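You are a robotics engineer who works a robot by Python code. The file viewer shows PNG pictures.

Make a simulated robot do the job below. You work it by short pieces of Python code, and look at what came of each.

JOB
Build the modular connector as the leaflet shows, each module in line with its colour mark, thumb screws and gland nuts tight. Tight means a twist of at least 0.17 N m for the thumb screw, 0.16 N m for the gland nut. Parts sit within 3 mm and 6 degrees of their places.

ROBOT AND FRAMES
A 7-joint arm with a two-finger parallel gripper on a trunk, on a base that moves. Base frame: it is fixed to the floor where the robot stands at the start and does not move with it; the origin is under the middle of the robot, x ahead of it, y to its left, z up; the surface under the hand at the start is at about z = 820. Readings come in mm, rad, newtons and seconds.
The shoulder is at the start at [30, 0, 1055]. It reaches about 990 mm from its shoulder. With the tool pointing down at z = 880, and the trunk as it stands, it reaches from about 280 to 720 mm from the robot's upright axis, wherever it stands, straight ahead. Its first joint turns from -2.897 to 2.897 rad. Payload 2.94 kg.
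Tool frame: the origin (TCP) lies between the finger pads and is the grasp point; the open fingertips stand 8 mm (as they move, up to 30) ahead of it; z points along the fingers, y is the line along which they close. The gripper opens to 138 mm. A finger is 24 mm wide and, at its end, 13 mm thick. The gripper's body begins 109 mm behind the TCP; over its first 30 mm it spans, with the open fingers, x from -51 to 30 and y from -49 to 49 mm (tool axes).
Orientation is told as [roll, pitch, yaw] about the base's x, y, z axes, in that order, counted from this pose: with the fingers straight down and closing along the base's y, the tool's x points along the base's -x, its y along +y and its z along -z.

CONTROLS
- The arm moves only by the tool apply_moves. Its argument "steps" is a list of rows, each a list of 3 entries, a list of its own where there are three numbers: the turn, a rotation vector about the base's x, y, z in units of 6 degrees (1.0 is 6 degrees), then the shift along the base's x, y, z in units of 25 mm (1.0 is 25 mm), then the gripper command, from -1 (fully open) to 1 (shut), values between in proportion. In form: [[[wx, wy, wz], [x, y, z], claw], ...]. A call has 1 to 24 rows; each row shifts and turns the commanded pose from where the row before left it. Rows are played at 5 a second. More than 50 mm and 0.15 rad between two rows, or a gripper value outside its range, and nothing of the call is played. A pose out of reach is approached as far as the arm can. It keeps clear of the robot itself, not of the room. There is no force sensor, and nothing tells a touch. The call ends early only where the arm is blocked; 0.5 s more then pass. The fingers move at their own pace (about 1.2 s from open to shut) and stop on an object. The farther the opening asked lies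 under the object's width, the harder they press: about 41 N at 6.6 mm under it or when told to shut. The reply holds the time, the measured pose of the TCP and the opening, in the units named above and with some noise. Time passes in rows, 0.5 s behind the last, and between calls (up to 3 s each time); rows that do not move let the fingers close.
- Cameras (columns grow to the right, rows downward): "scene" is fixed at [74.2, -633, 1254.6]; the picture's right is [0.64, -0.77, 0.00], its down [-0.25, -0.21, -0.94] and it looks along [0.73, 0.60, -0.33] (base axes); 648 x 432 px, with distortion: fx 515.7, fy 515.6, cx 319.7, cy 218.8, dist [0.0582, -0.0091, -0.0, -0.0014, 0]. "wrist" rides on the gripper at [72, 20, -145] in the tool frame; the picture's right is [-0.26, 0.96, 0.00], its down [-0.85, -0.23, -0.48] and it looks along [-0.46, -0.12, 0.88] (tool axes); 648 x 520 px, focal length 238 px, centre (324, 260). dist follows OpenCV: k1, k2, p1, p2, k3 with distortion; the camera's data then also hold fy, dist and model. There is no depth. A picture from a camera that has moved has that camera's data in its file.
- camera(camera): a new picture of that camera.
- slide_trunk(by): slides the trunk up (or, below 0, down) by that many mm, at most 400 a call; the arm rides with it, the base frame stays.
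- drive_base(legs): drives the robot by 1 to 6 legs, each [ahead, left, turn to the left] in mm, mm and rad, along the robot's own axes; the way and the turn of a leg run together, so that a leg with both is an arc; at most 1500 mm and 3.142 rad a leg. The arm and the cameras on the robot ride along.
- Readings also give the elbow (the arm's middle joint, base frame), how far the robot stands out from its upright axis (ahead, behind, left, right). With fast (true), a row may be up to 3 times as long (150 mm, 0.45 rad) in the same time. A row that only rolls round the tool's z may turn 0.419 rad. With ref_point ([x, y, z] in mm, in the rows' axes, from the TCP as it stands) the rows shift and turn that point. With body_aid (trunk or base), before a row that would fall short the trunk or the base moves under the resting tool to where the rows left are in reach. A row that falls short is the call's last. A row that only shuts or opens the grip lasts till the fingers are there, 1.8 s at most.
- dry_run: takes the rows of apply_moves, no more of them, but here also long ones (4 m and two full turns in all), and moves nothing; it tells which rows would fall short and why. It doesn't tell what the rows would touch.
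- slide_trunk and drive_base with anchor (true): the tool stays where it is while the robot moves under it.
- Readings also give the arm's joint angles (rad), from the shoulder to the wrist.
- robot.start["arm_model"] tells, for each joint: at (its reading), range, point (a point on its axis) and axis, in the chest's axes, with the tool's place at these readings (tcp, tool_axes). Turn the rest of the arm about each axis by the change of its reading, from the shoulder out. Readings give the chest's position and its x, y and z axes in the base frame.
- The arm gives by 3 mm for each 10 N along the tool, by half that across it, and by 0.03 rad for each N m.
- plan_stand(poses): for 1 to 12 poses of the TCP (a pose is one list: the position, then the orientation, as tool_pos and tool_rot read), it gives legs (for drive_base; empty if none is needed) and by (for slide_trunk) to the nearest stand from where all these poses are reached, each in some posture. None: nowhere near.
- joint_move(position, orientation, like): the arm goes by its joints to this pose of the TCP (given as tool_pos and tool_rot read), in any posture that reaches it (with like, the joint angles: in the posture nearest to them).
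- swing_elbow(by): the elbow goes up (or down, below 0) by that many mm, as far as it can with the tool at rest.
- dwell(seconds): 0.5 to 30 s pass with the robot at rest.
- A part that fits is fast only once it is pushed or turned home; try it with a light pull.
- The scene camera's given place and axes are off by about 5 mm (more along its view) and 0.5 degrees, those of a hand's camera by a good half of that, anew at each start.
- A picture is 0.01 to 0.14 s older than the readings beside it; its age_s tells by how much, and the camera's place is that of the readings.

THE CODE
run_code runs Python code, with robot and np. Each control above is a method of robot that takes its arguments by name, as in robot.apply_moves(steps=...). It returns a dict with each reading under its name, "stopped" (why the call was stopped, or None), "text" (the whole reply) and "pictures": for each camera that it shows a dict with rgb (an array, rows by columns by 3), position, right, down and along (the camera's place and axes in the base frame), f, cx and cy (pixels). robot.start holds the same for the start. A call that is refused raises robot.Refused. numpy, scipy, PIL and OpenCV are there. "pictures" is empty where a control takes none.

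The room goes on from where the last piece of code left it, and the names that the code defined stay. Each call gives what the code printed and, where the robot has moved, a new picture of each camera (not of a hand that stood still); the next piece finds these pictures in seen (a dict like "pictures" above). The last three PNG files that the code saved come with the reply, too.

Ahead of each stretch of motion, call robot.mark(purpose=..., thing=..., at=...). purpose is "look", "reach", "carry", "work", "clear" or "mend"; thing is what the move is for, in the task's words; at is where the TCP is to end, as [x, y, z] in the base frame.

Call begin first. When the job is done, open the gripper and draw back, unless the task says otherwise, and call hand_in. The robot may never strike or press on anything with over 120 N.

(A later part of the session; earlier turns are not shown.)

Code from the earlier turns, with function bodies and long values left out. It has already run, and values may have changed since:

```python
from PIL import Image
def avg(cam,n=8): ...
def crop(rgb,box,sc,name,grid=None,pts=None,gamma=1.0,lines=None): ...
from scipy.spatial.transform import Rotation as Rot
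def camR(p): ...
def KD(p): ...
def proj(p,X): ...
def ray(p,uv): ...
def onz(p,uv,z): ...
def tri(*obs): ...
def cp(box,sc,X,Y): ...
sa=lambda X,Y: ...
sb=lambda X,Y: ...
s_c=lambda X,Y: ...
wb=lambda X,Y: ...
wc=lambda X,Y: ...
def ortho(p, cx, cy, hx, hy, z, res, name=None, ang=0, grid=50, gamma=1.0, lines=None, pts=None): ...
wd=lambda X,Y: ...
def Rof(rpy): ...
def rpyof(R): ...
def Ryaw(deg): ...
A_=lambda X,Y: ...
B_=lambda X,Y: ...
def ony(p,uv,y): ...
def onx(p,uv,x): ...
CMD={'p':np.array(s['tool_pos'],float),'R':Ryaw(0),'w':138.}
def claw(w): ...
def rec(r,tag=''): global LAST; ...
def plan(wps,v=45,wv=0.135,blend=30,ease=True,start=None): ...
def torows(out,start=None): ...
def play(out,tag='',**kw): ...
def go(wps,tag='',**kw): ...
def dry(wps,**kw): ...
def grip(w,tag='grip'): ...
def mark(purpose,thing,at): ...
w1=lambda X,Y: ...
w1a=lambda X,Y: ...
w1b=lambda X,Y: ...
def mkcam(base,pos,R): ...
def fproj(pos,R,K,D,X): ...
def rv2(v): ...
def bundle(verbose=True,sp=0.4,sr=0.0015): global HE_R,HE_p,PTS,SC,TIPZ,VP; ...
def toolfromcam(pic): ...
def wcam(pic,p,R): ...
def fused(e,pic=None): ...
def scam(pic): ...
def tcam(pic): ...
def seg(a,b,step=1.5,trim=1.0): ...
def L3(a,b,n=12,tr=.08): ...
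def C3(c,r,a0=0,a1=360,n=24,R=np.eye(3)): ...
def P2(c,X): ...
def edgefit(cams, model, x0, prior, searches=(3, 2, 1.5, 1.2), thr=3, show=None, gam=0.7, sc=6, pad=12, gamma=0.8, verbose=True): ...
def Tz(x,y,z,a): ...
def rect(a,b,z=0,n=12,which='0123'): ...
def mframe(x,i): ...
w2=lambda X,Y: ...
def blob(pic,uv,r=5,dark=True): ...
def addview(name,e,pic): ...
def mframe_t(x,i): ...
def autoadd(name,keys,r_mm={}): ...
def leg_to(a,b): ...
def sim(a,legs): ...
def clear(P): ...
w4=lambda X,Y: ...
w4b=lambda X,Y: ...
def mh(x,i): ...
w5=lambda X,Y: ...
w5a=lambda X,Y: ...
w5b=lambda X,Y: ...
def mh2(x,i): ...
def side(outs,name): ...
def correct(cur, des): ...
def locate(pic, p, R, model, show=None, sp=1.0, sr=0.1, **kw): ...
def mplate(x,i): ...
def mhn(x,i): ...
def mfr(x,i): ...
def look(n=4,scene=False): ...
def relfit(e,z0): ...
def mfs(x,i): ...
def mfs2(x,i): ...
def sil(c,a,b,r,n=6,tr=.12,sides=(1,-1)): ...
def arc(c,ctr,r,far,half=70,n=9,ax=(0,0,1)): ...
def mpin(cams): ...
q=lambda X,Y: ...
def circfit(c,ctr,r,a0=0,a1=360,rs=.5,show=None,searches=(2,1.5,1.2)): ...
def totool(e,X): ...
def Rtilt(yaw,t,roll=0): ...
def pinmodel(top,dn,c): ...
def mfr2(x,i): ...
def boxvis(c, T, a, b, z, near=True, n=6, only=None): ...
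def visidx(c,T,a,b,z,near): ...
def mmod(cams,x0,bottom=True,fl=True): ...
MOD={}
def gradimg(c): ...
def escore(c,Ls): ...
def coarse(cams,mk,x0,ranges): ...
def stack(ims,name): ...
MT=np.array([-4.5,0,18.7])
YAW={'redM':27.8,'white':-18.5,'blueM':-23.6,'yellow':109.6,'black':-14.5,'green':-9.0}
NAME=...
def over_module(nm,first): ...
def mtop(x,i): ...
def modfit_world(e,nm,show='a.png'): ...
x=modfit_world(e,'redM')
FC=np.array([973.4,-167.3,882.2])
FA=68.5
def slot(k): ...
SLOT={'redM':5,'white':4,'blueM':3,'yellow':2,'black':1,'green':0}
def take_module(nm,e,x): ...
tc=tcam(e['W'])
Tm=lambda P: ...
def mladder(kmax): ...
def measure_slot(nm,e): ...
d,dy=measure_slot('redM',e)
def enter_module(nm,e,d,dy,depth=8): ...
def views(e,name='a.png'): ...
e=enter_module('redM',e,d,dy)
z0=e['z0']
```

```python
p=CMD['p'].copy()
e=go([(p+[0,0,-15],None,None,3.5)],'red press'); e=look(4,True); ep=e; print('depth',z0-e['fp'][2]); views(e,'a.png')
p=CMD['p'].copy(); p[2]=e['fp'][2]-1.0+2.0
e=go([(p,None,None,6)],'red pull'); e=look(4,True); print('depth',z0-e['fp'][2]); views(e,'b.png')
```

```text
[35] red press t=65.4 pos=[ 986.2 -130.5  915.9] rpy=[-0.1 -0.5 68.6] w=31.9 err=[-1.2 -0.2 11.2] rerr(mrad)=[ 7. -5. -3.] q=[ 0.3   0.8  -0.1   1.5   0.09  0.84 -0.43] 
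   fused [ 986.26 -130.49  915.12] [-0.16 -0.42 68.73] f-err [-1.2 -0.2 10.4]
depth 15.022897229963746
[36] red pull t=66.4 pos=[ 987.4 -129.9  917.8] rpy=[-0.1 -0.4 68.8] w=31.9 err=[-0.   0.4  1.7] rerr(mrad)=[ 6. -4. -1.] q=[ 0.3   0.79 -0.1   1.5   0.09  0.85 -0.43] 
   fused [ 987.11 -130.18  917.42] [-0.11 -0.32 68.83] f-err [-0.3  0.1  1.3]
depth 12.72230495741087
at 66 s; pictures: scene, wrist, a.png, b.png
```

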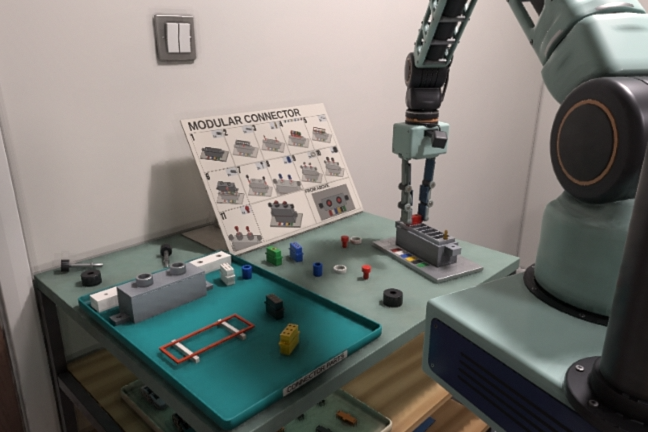

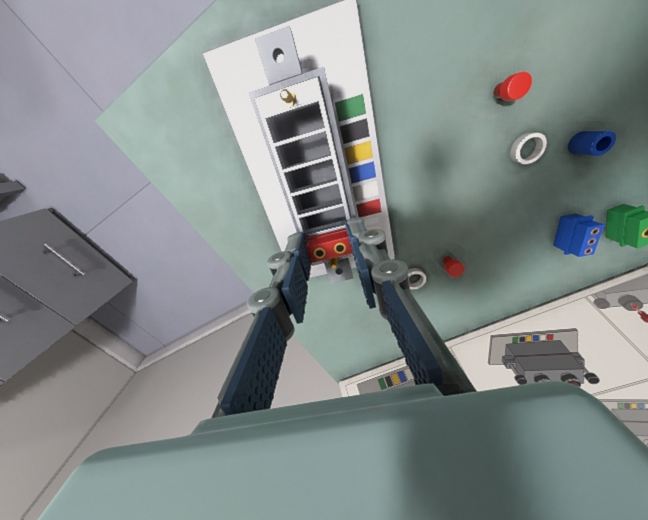

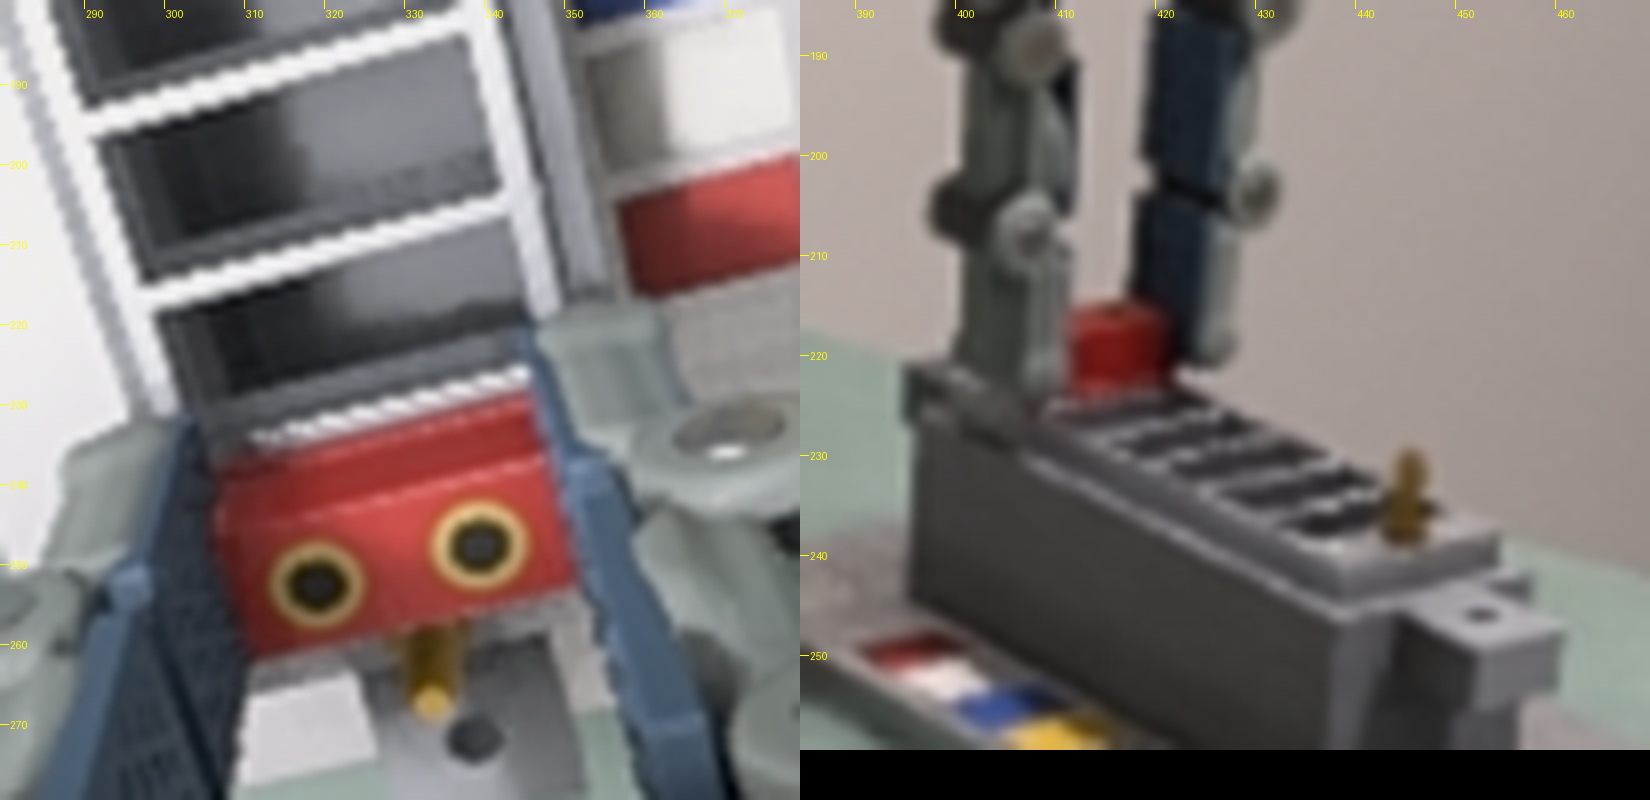

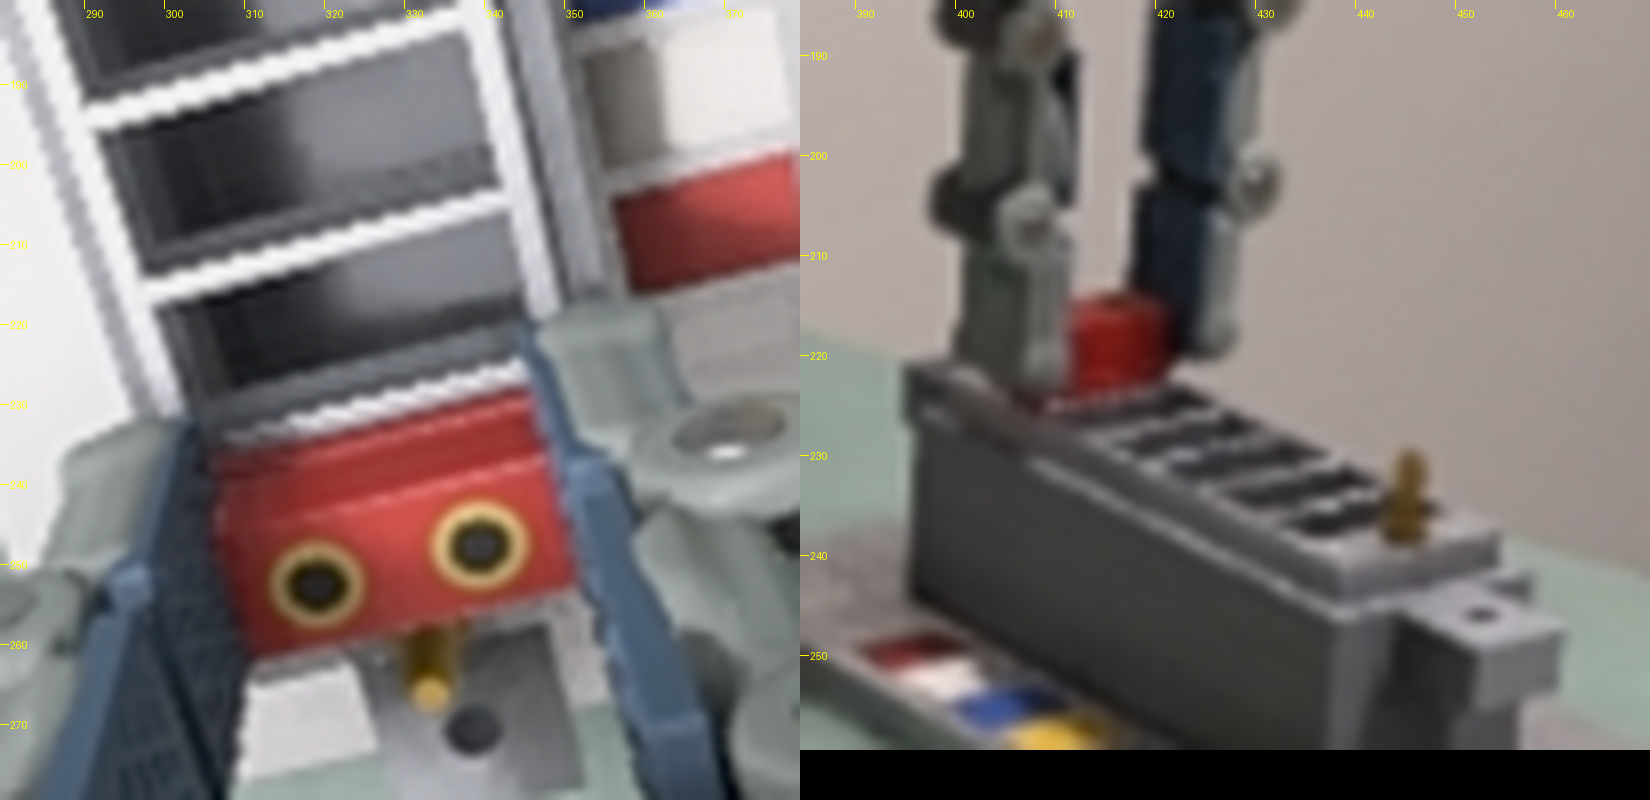

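```python
p=CMD['p'].copy()
e=go([([p[0],p[1],898.5],None,None,4)],'red press'); e=look(2); print('depth',z0-e['fp'][2]); ea=e
e=go([([p[0],p[1],915.6],None,None,7)],'red pull'); e=look(4,True); print('depth',z0-e['fp'][2])
side([crop(x['W'],(290,200,370,280),9,None,10,gamma=.8) for x in (ea,e)],'a.png')
```

```text
[37] red press t=68.0 pos=[ 987.9 -131.1  914.2] rpy=[-0.3 -0.6 68.8] w=31.9 err=[ 0.5 -0.8 15.7] rerr(mrad)=[  8. -10.  -1.] q=[ 0.3   0.8  -0.1   1.5   0.09  0.84 -0.43] 
   fused [ 987.85 -131.53  914.41] [-0.27 -0.61 68.8 ] f-err [ 0.4 -1.2 15.9]
depth 15.733918446108419
[38] red pull t=69.3 pos=[ 987.  -131.2  917.7] rpy=[-0.1 -0.2 68.8] w=31.9 err=[-0.4 -0.9  2.1] rerr(mrad)=[ 2. -2. -1.] q=[ 0.3   0.79 -0.1   1.5   0.09  0.85 -0.43] 
   fused [ 987.35 -130.74  917.04] [-0.07 -0.23 68.81] f-err [-0.1 -0.4  1.4]
depth 13.106729005337115
at 69 s; pictures: scene, wrist, a.png
```

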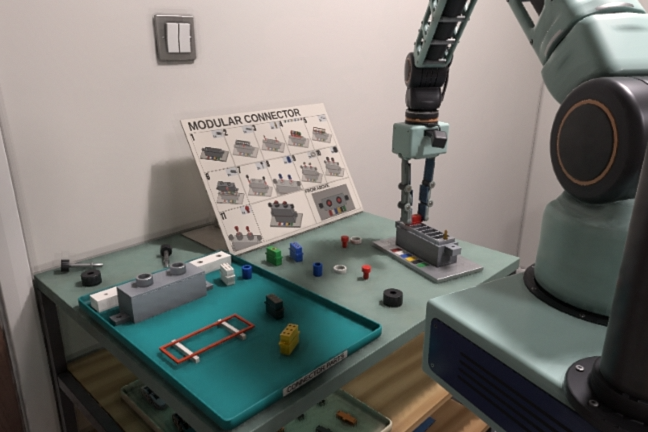

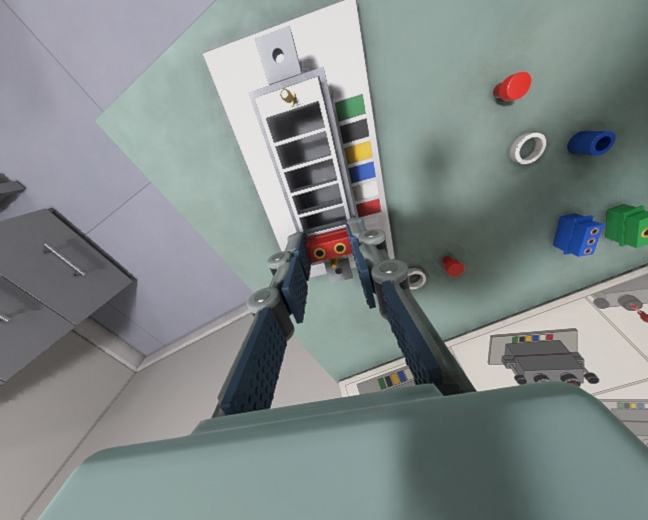

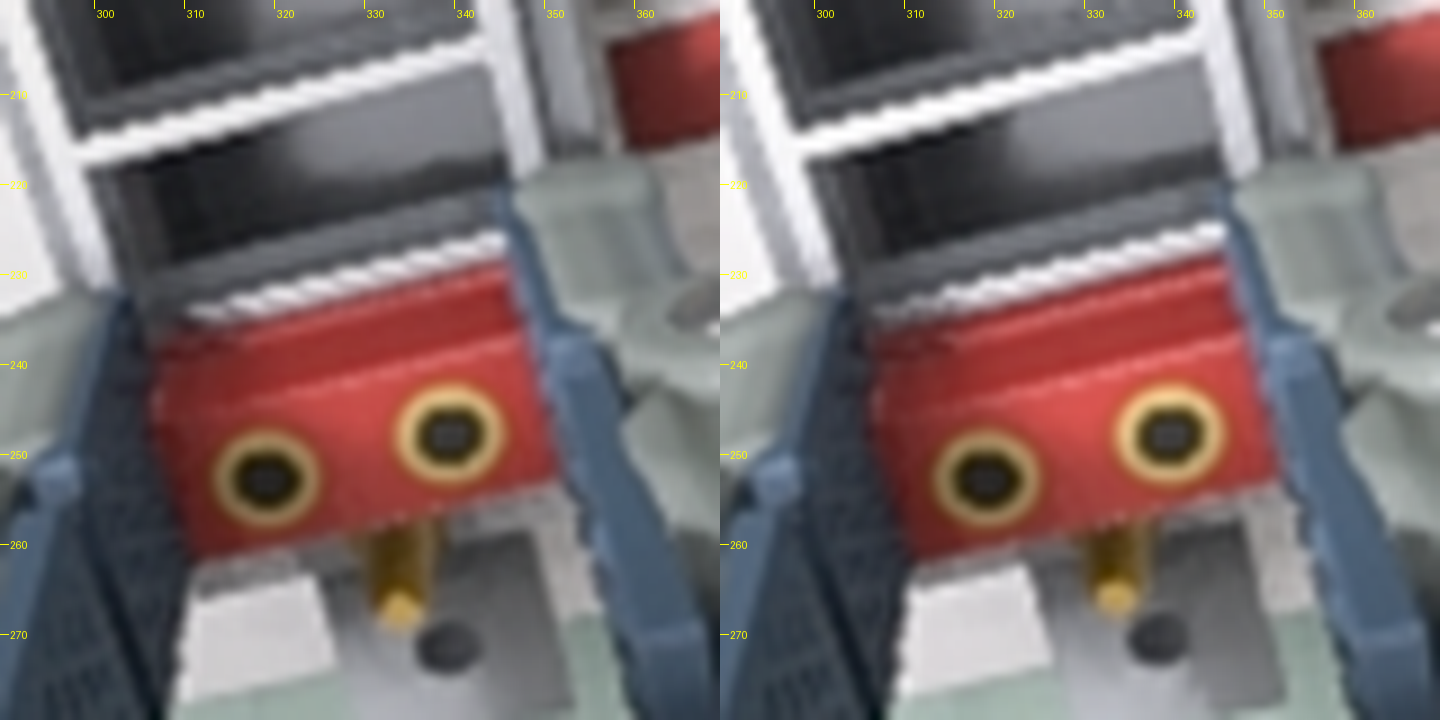

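```python
def seat_release(nm,zc,wopen=43):
    p=CMD['p'].copy(); p[2]=zc-4.5; q=p+[0,0,3]
    out=plan([(p,None,None,4)],ease=False)+[(p,CMD['R'],CMD['w'])]
    e=play(out,nm+' seat'); print('   seated z',e['p'][2])
    mark('clear',NAME.get(nm,nm),q+[0,0,40])
    play([(q,CMD['R'],CMD['w']),(q,CMD['R'],wopen),(q,CMD['R'],wopen)],'release'); return q
def over_module(nm,first):
    R=Ryaw(YAW[nm]); pg=MOD[nm][:3]-R@MT
    mark('reach',NAME[nm],pg)
    dd=np.r_[(CMD['p']-pg)[:2],0]; mid=pg+[0,0,70]+dd/np.linalg.norm(dd)*25
    e=go(first+[(mid,R,45),(pg+[0,0,27],None,None,25)],'over '+nm); e=look(4,True)
    x=modfit_world(e,nm); print('in tool',totool(e,x[:3]),'yaw diff',x[3]-np.degrees(rpyof(e['fR'])[2])); return e,x
q=seat_release('redM',915.0)
e,x=over_module('white',[(q+[0,0,35],None,None,22)])
crop(e['S'],(385,195,470,270),10,'b.png',10)
```

```text
[39] redM seat t=70.0 pos=[ 987.2 -130.3  914.9] rpy=[-0.1 -0.3 68.8] w=31.9 err=[-0.2 -0.   4.4] rerr(mrad)=[ 5. -4. -1.] q=[ 0.3   0.8  -0.1   1.5   0.09  0.84 -0.43] 
   seated z 914.9
[40] release t=70.9 pos=[ 988.4 -129.5  915.4] rpy=[-0.2 -0.3 68.8] w=42.6 err=[1.  0.8 1.9] rerr(mrad)=[ 5. -5. -1.] q=[ 0.3   0.8  -0.1   1.5   0.09  0.84 -0.43] 
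[41] over white t=74.7 pos=[631.4  52.1 903.5] rpy=[ -0.1  -0.4 -18.3] w=43.5 err=[ 1.2 -0.6  1.9] rerr(mrad)=[-4. -6.  3.] q=[-0.58  0.95 -0.42  1.31  0.41  0.97  1.61] 
   fused [630.73  51.86 903.66] [ -0.09  -0.44 -18.31] f-err [ 0.5 -0.9  2.1]
fit [634.19  51.18 855.87 -18.92] sd [0.07 0.1  0.02 0.41] rms px 0.2
in tool [-3.13  0.52 47.81] yaw diff -0.6071999830181127
at 75 s; pictures: scene, wrist, a.png, b.png
```

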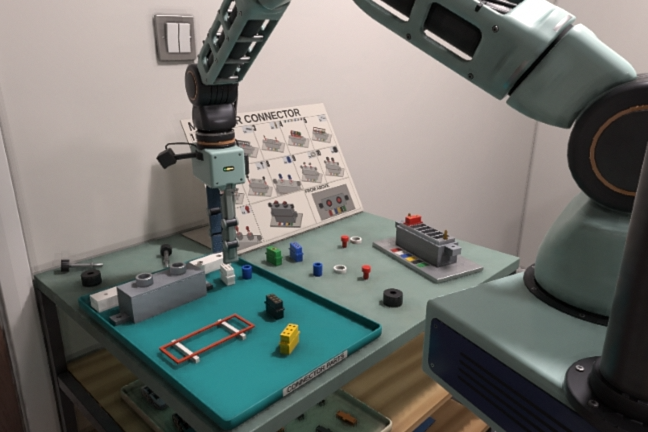

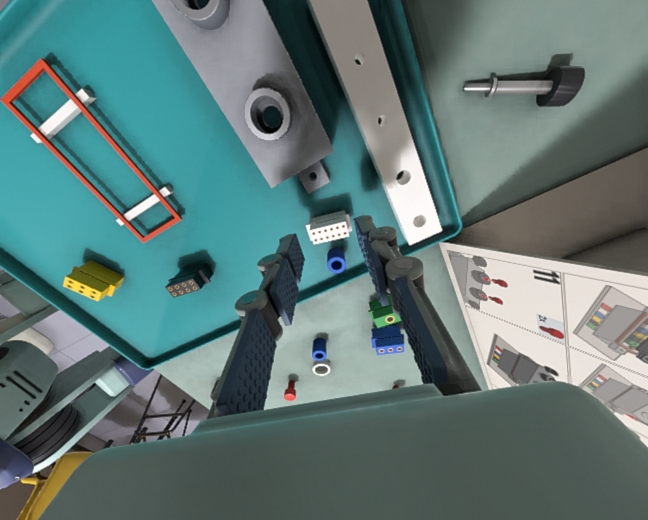

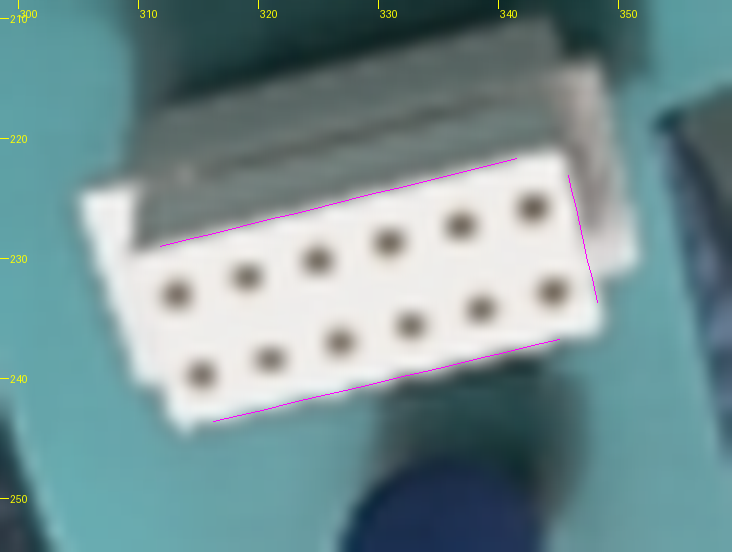

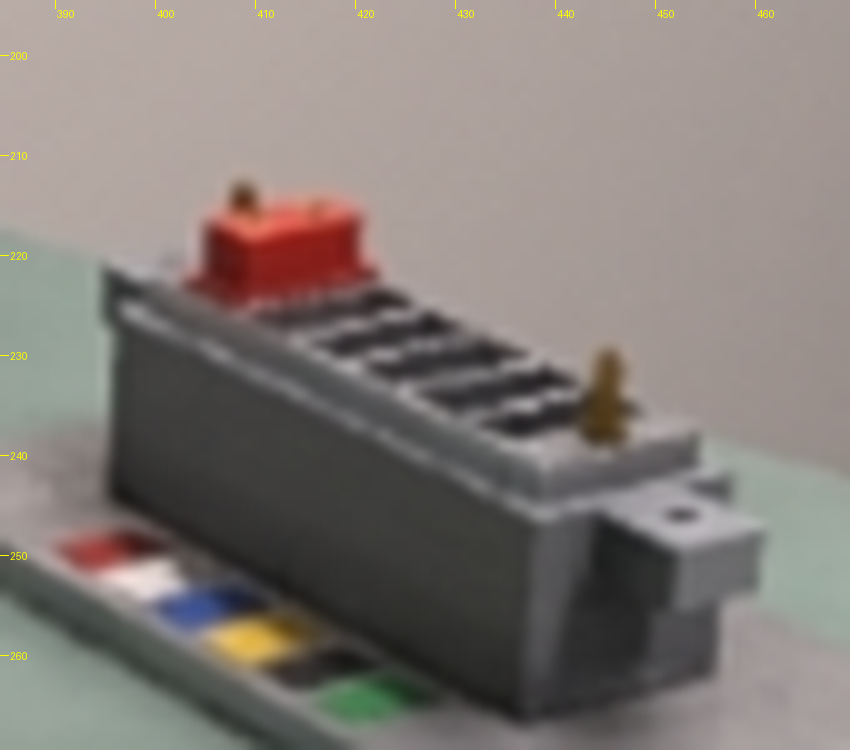

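```python
MOD['white'][2]=855.4; FC[:2]=[973.5,-166.8]; FA=68.7
e=take_module('white',e,x); d,dy=measure_slot('white',e)
```

```text
[42] grip white t=76.9 pos=[630.   52.5 875.4] rpy=[ -0.2  -0.5 -19.1] w=32.3 err=[ 0.6 -1.   2.9] rerr(mrad)=[-6. -8. -1.] q=[-0.57  1.   -0.41  1.31  0.42  0.92  1.61] 
   fused [629.67  52.53 874.95] [ -0.16  -0.44 -19.11] f-err [ 0.3 -1.   2.5]
[43] white over slot t=80.8 pos=[ 982.1 -147.8  941.2] rpy=[-0.3 -0.1 68.6] w=32.3 err=[ 1.  -0.6  2.3] rerr(mrad)=[ 0. -5. -2.] q=[ 0.28  0.72 -0.14  1.57  0.12  0.86 -0.46] 
   fused [ 982.45 -148.24  940.62] [-0.3  -0.1  68.63] f-err [ 1.3 -1.   1.7]
fit [-4.25 19.55 -0.18 -0.14  7.33] sd [0.08 0.02 0.29 0.32 0.18] rms px 0.31
fit [ 973.21 -166.6   882.01   68.76    7.21   17.38] sd [0.06 0.04 0.21 0.12 0.03 0.05] rms px 0.19
slot-bottom [-1.85  1.39 -9.07] dyaw 0.12796282664265846
at 81 s; pictures: scene, wrist, t.png, a.png
```

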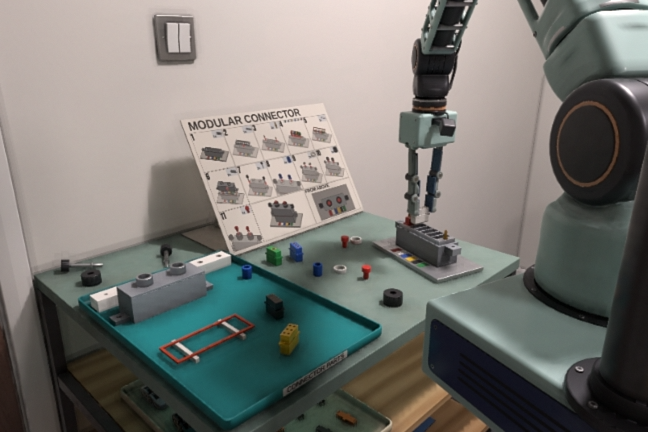

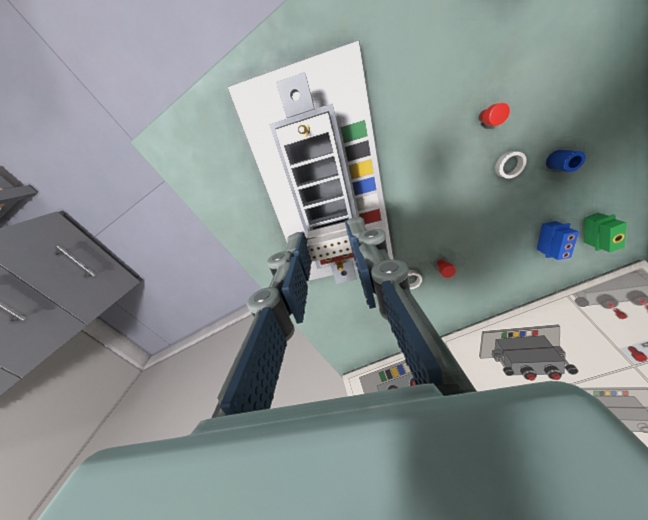

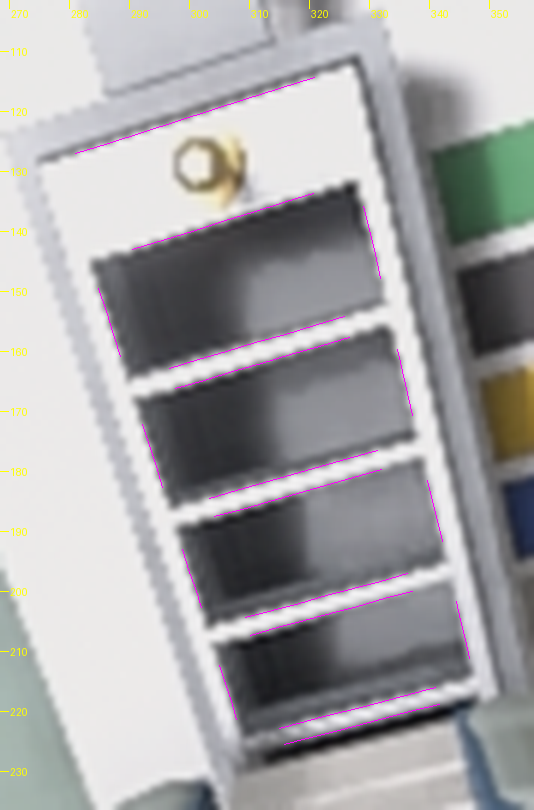

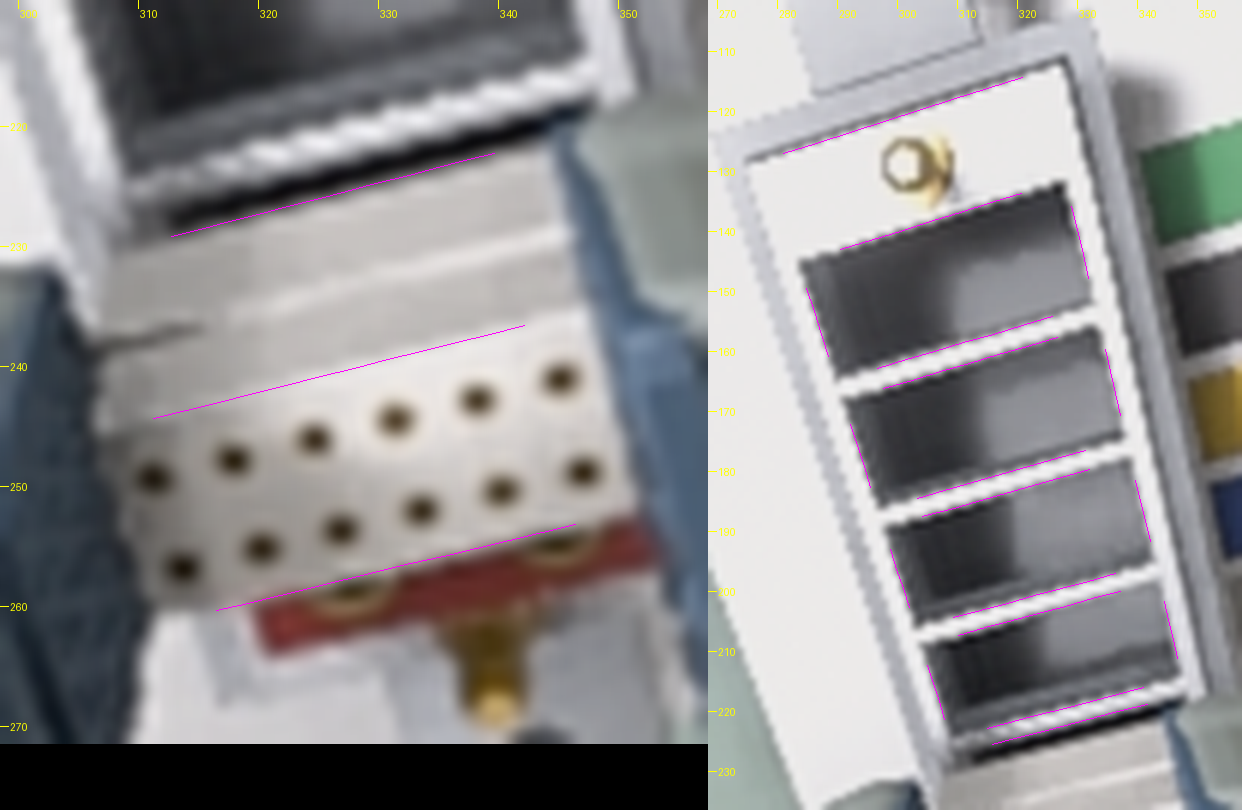

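```python
def place_module(nm,e,d,dy):
    e2=enter_module(nm,e,d,dy,6.5); z0=e2['z0']
    if z0-e2['fp'][2]<4.5: views(e2,'b.png'); raise RuntimeError('did not enter')
    zc=z0-15.2; p=CMD['p'].copy(); p[2]=zc-4.8; q=p+[0,0,3.3]
    e3=go([(p,None,None,4.5)],nm+' seat'); e3=look(1); dep=z0-e3['fp'][2]; print('   seated depth',dep)
    if dep<13.8: views(look(4,True),'b.png'); raise RuntimeError('not home')
    mark('clear',NAME[nm],q+[0,0,35])
    play([(q,CMD['R'],CMD['w']),(q,CMD['R'],44),(q,CMD['R'],44)],'release'); return q
q=place_module('white',e,d,dy)
e,x=over_module('blueM',[(q+[0,0,35],None,None,22)])
crop(e['S'],(385,195,470,270),10,'b.png',10)
```

```text
[44] white in t=82.3 pos=[ 979.9 -146.7  925.2] rpy=[-0.3 -0.1 69.1] w=32.3 err=[ 0.6 -0.9  1.9] rerr(mrad)=[-1. -6.  5.] q=[ 0.28  0.74 -0.14  1.57  0.12  0.83 -0.46] 
   fused [ 979.52 -146.73  924.86] [-0.27 -0.09 69.11] f-err [ 0.2 -0.9  1.5]
   depth in slot 6.7
[45] white seat t=83.4 pos=[ 979.3 -146.   917.5] rpy=[-0.2 -0.2 69.2] w=32.3 err=[ 0.  -0.2  6. ] rerr(mrad)=[ 1. -5.  6.] q=[ 0.28  0.76 -0.13  1.58  0.12  0.81 -0.47] 
   fused [ 980.11 -146.34  916.89] [-0.21 -0.17 69.18] f-err [ 0.8 -0.5  5.3]
   seated depth 14.6569914943517
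[46] release t=84.3 pos=[ 979.3 -146.   917.4] rpy=[-0.2 -0.2 69.2] w=43.7 err=[ 0.  -0.2  2.6] rerr(mrad)=[ 1. -5.  6.] q=[ 0.28  0.75 -0.13  1.58  0.12  0.81 -0.47] 
[47] over blueM t=88.3 pos=[795.   32.8 900.8] rpy=[ -0.2  -0.2 -23.5] w=43.7 err=[0.8 0.4 3.2] rerr(mrad)=[-4. -2.  2.] q=[-0.31  0.99 -0.45  1.26  0.45  1.    1.41] 
   fused [794.55  32.74 899.95] [ -0.21  -0.2  -23.5 ] f-err [0.4 0.3 2.3]
fit [796.99  30.74 851.93 -24.41] sd [0.11 0.11 0.02 0.74] rms px 0.46
in tool [-2.86 -0.69 48.04] yaw diff -0.9122338440929809
at 88 s; pictures: scene, wrist, a.png, b.png
```

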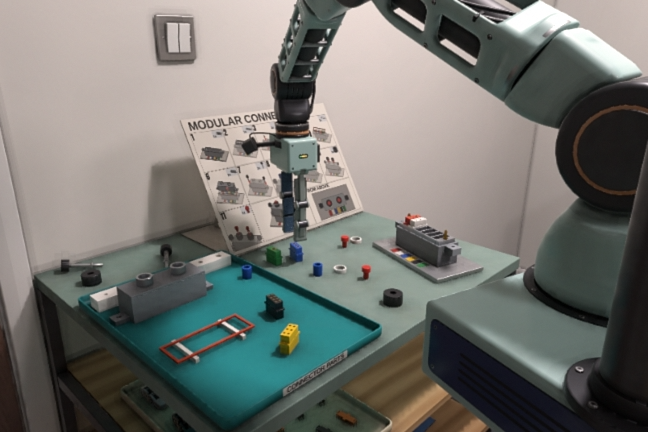

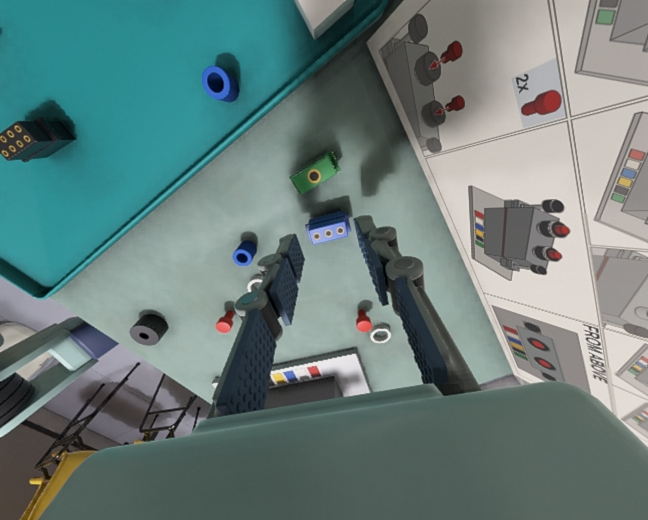

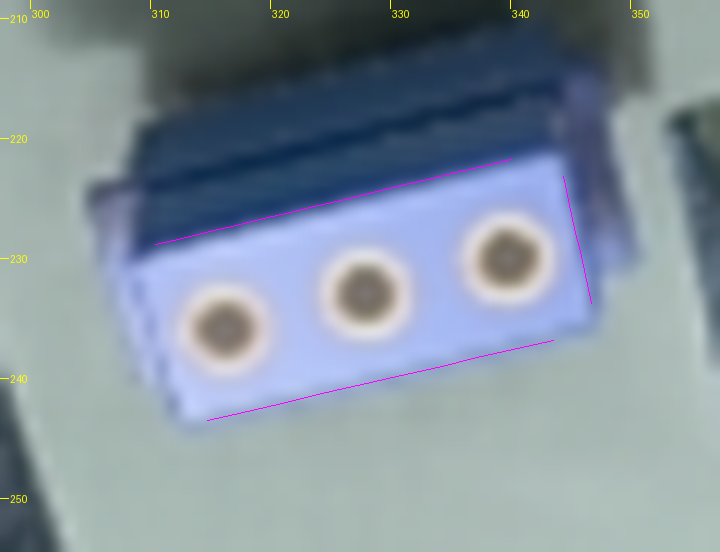

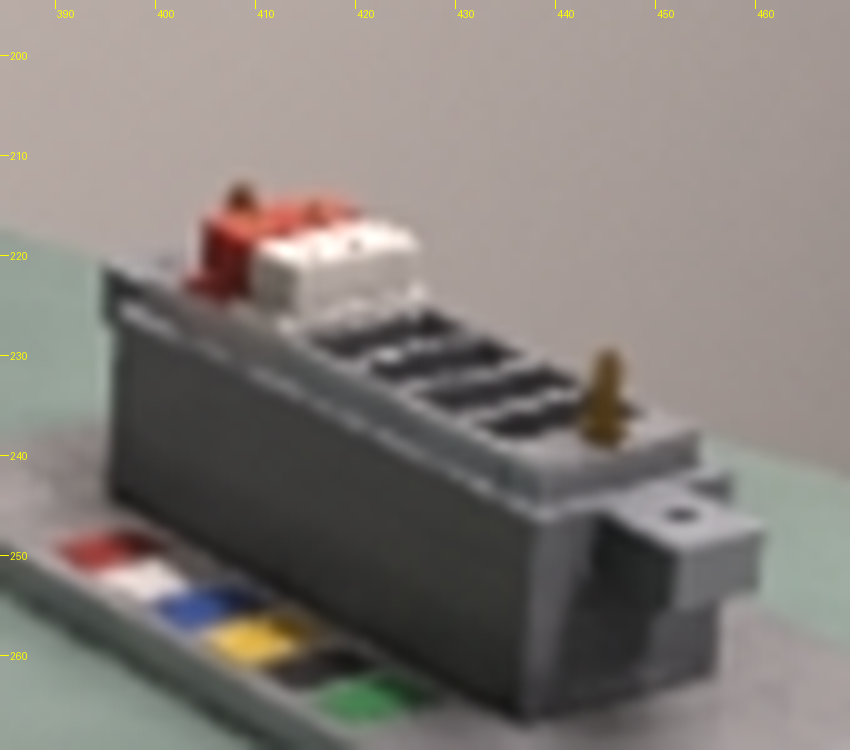

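```python
eL=e
im=crop(e['W'],(455,170,595,300),9,None).rotate(90,expand=True); im.save('c.png')
e=take_module('blueM',e,x); d,dy=measure_slot('blueM',e)
```

```text
[48] grip blueM t=90.6 pos=[792.7  31.7 871.6] rpy=[  0.1  -0.3 -24.6] w=31.9 err=[ 0.2 -0.6  3.3] rerr(mrad)=[-0. -5. -2.] q=[-0.31  1.03 -0.44  1.28  0.46  0.94  1.42] 
   fused [792.38  32.1  871.17] [  0.14  -0.3  -24.6 ] f-err [-0.1 -0.2  2.9]
[49] blueM over slot t=94.8 pos=[ 975.  -164.6  940.2] rpy=[-0.4  0.  68.7] w=31.9 err=[ 0.  -1.5  1.3] rerr(mrad)=[-3. -7. -0.] q=[ 0.28  0.68 -0.16  1.64  0.13  0.83 -0.48] 
   fused [ 975.71 -164.51  940.45] [-0.37 -0.07 68.72] f-err [ 0.8 -1.4  1.6]
fit [-4.4  19.24 -0.01  0.06  6.83] sd [0.07 0.02 0.26 0.28 0.17] rms px 0.33
fit [ 973.07 -166.85  882.32   69.04    7.21   17.4 ] sd [0.1  0.06 0.24 0.17 0.04 0.05] rms px 0.18
slot-bottom [-1.49  1.58 -8.9 ] dyaw 0.32081611443643965
at 95 s; pictures: scene, wrist, c.png, t.png, a.png
```

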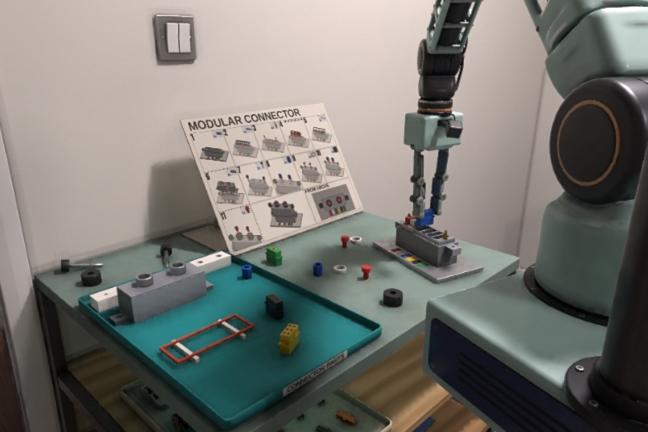

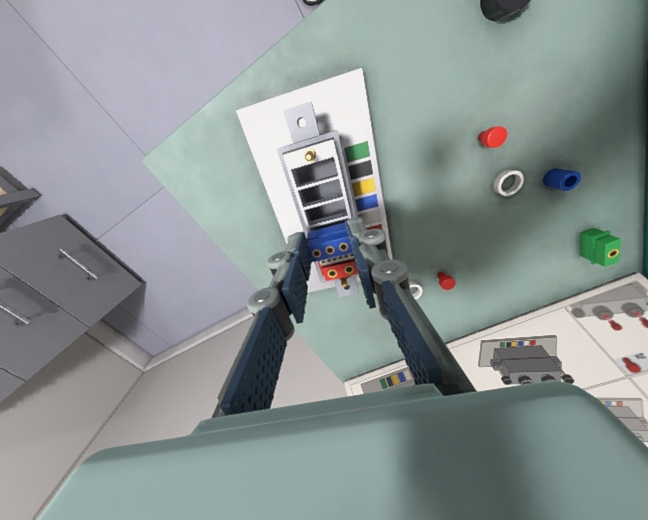

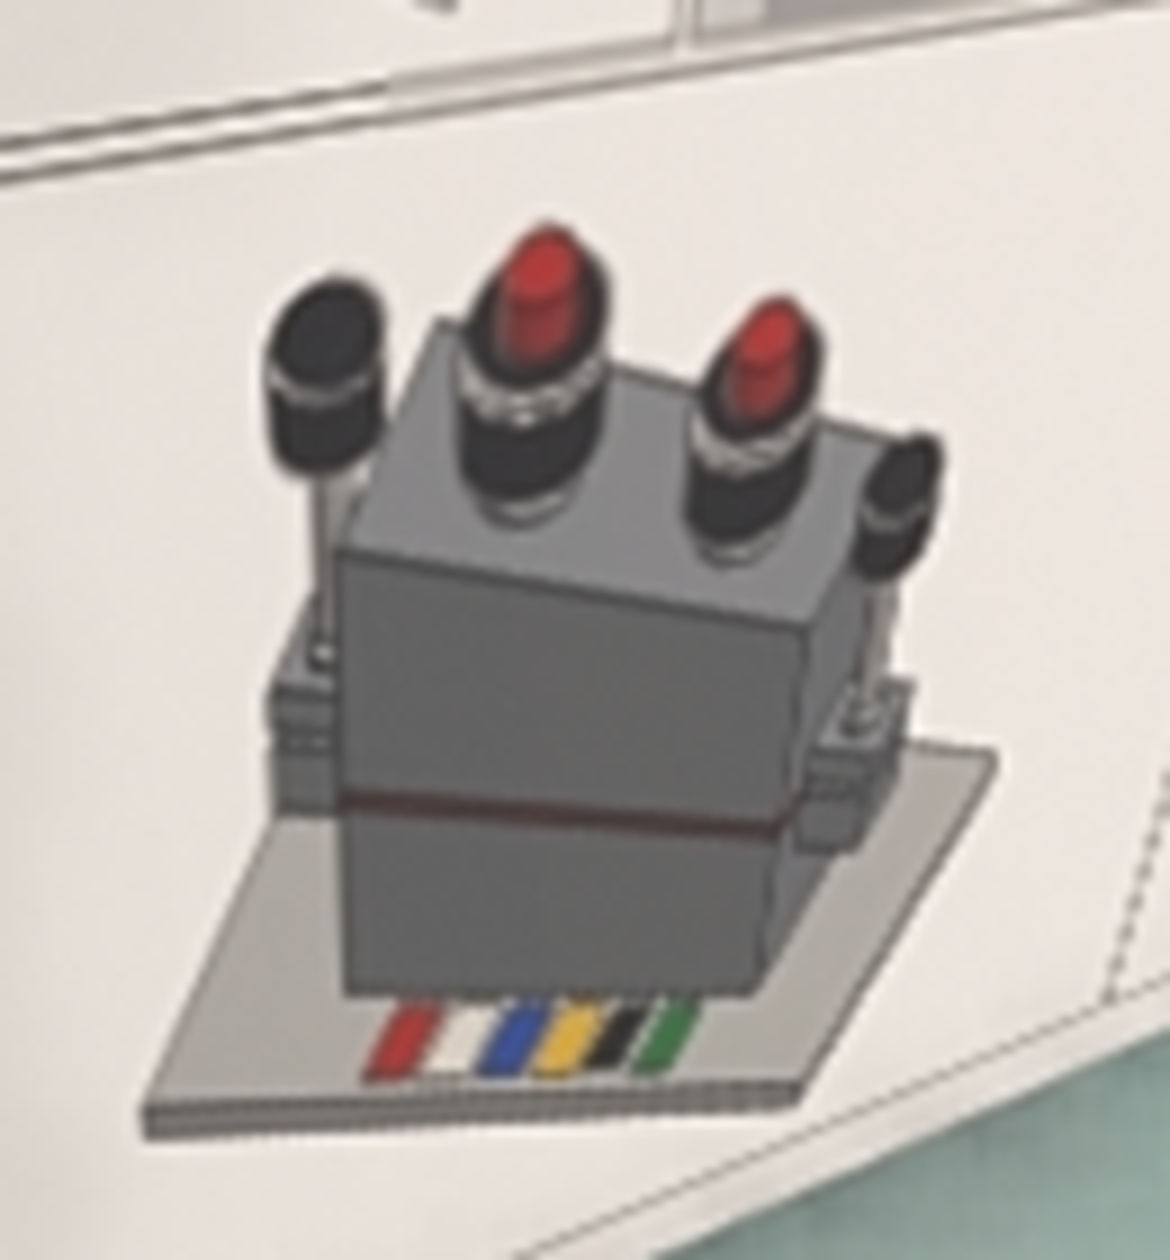

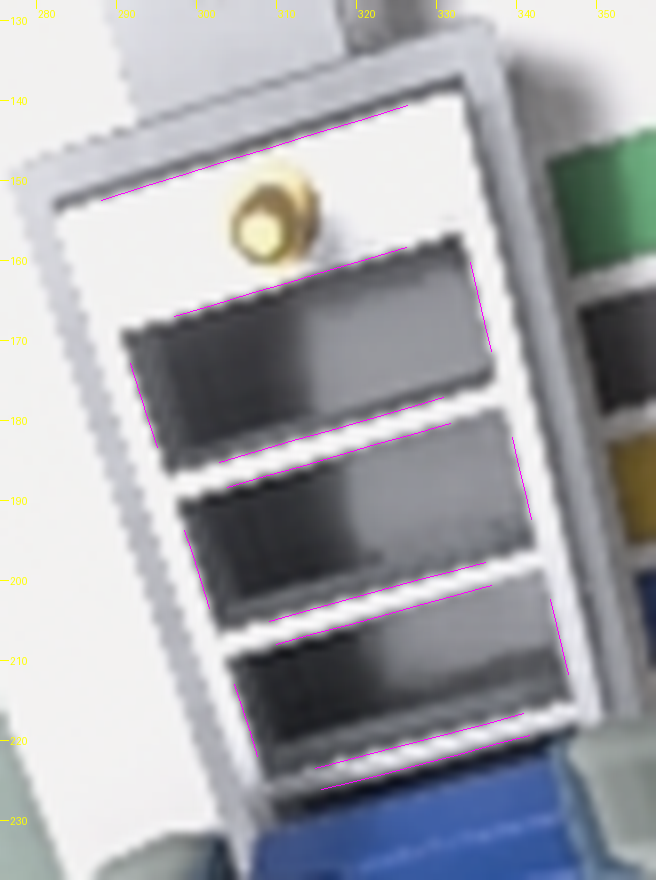

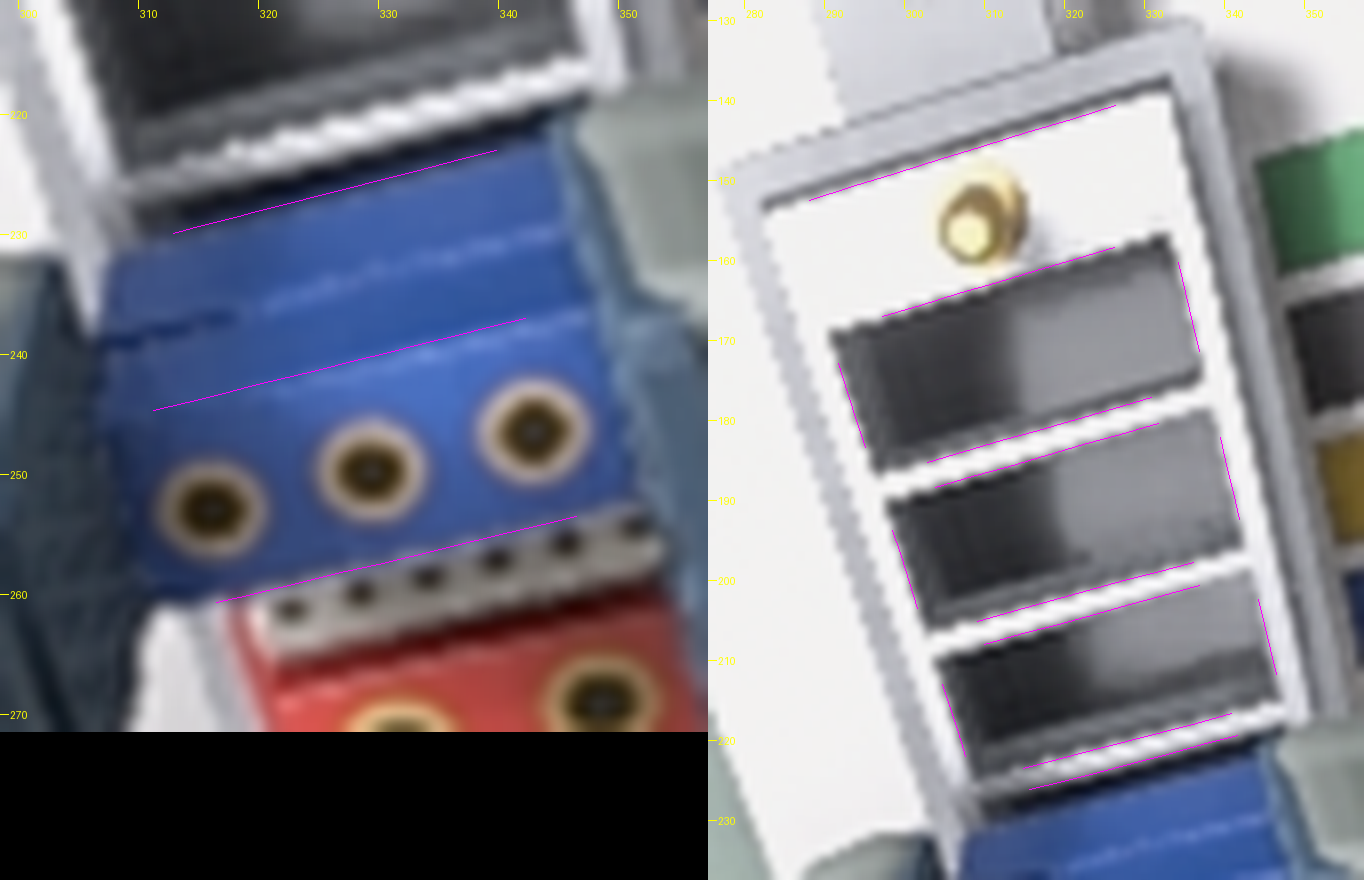

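```python
q=place_module('blueM',e,d,dy*.3)
e,x=over_module('yellow',[(q+[0,0,35],None,None,22)])
crop(e['S'],(385,195,470,270),10,'b.png',10)
```

```text
[50] blueM in t=96.2 pos=[ 972.5 -163.2  925.8] rpy=[-0.3 -0.1 68.6] w=31.9 err=[-1.  -1.7  2.3] rerr(mrad)=[-1. -5. -3.] q=[ 0.28  0.71 -0.15  1.64  0.13  0.8  -0.48] 
   fused [ 973.1  -162.76  925.4 ] [-0.24 -0.08 68.63] f-err [-0.4 -1.3  1.9]
   depth in slot 6.1
[51] blueM seat t=97.5 pos=[ 973.5 -163.8  917.3] rpy=[ 0.1 -0.2 68.7] w=31.9 err=[ 0.  -2.3  5.8] rerr(mrad)=[ 4. -1. -1.] q=[ 0.29  0.73 -0.14  1.64  0.14  0.79 -0.49] 
   fused [ 973.76 -163.33  917.18] [ 0.12 -0.2  68.73] f-err [ 0.3 -1.8  5.6]
   seated depth 14.369057448476042
[52] release t=98.4 pos=[ 975.5 -162.   917.3] rpy=[ 0.1 -0.1 68.7] w=43.5 err=[ 2.  -0.5  2.5] rerr(mrad)=[ 2.  0. -1.] q=[ 0.29  0.73 -0.14  1.64  0.14  0.79 -0.49] 
[53] over yellow t=101.7 pos=[ 554.7 -186.5  904.4] rpy=[ -0.3  -0.2 109.8] w=43.5 err=[ 1.9 -1.   3.4] rerr(mrad)=[ 5. -4.  3.] q=[-0.44  0.44  0.09  2.25 -0.1   0.45 -0.11] 
   fused [ 555.7  -186.46  903.07] [ -0.24  -0.15 109.75] f-err [ 2.8 -1.   2.1]
fit [ 552.16 -180.93  855.25  109.79] sd [0.08 0.08 0.02 0.51] rms px 0.25
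in tool [-6.27  1.66 47.83] yaw diff 0.035185377383967875
at 102 s; pictures: scene, wrist, a.png, b.png
```

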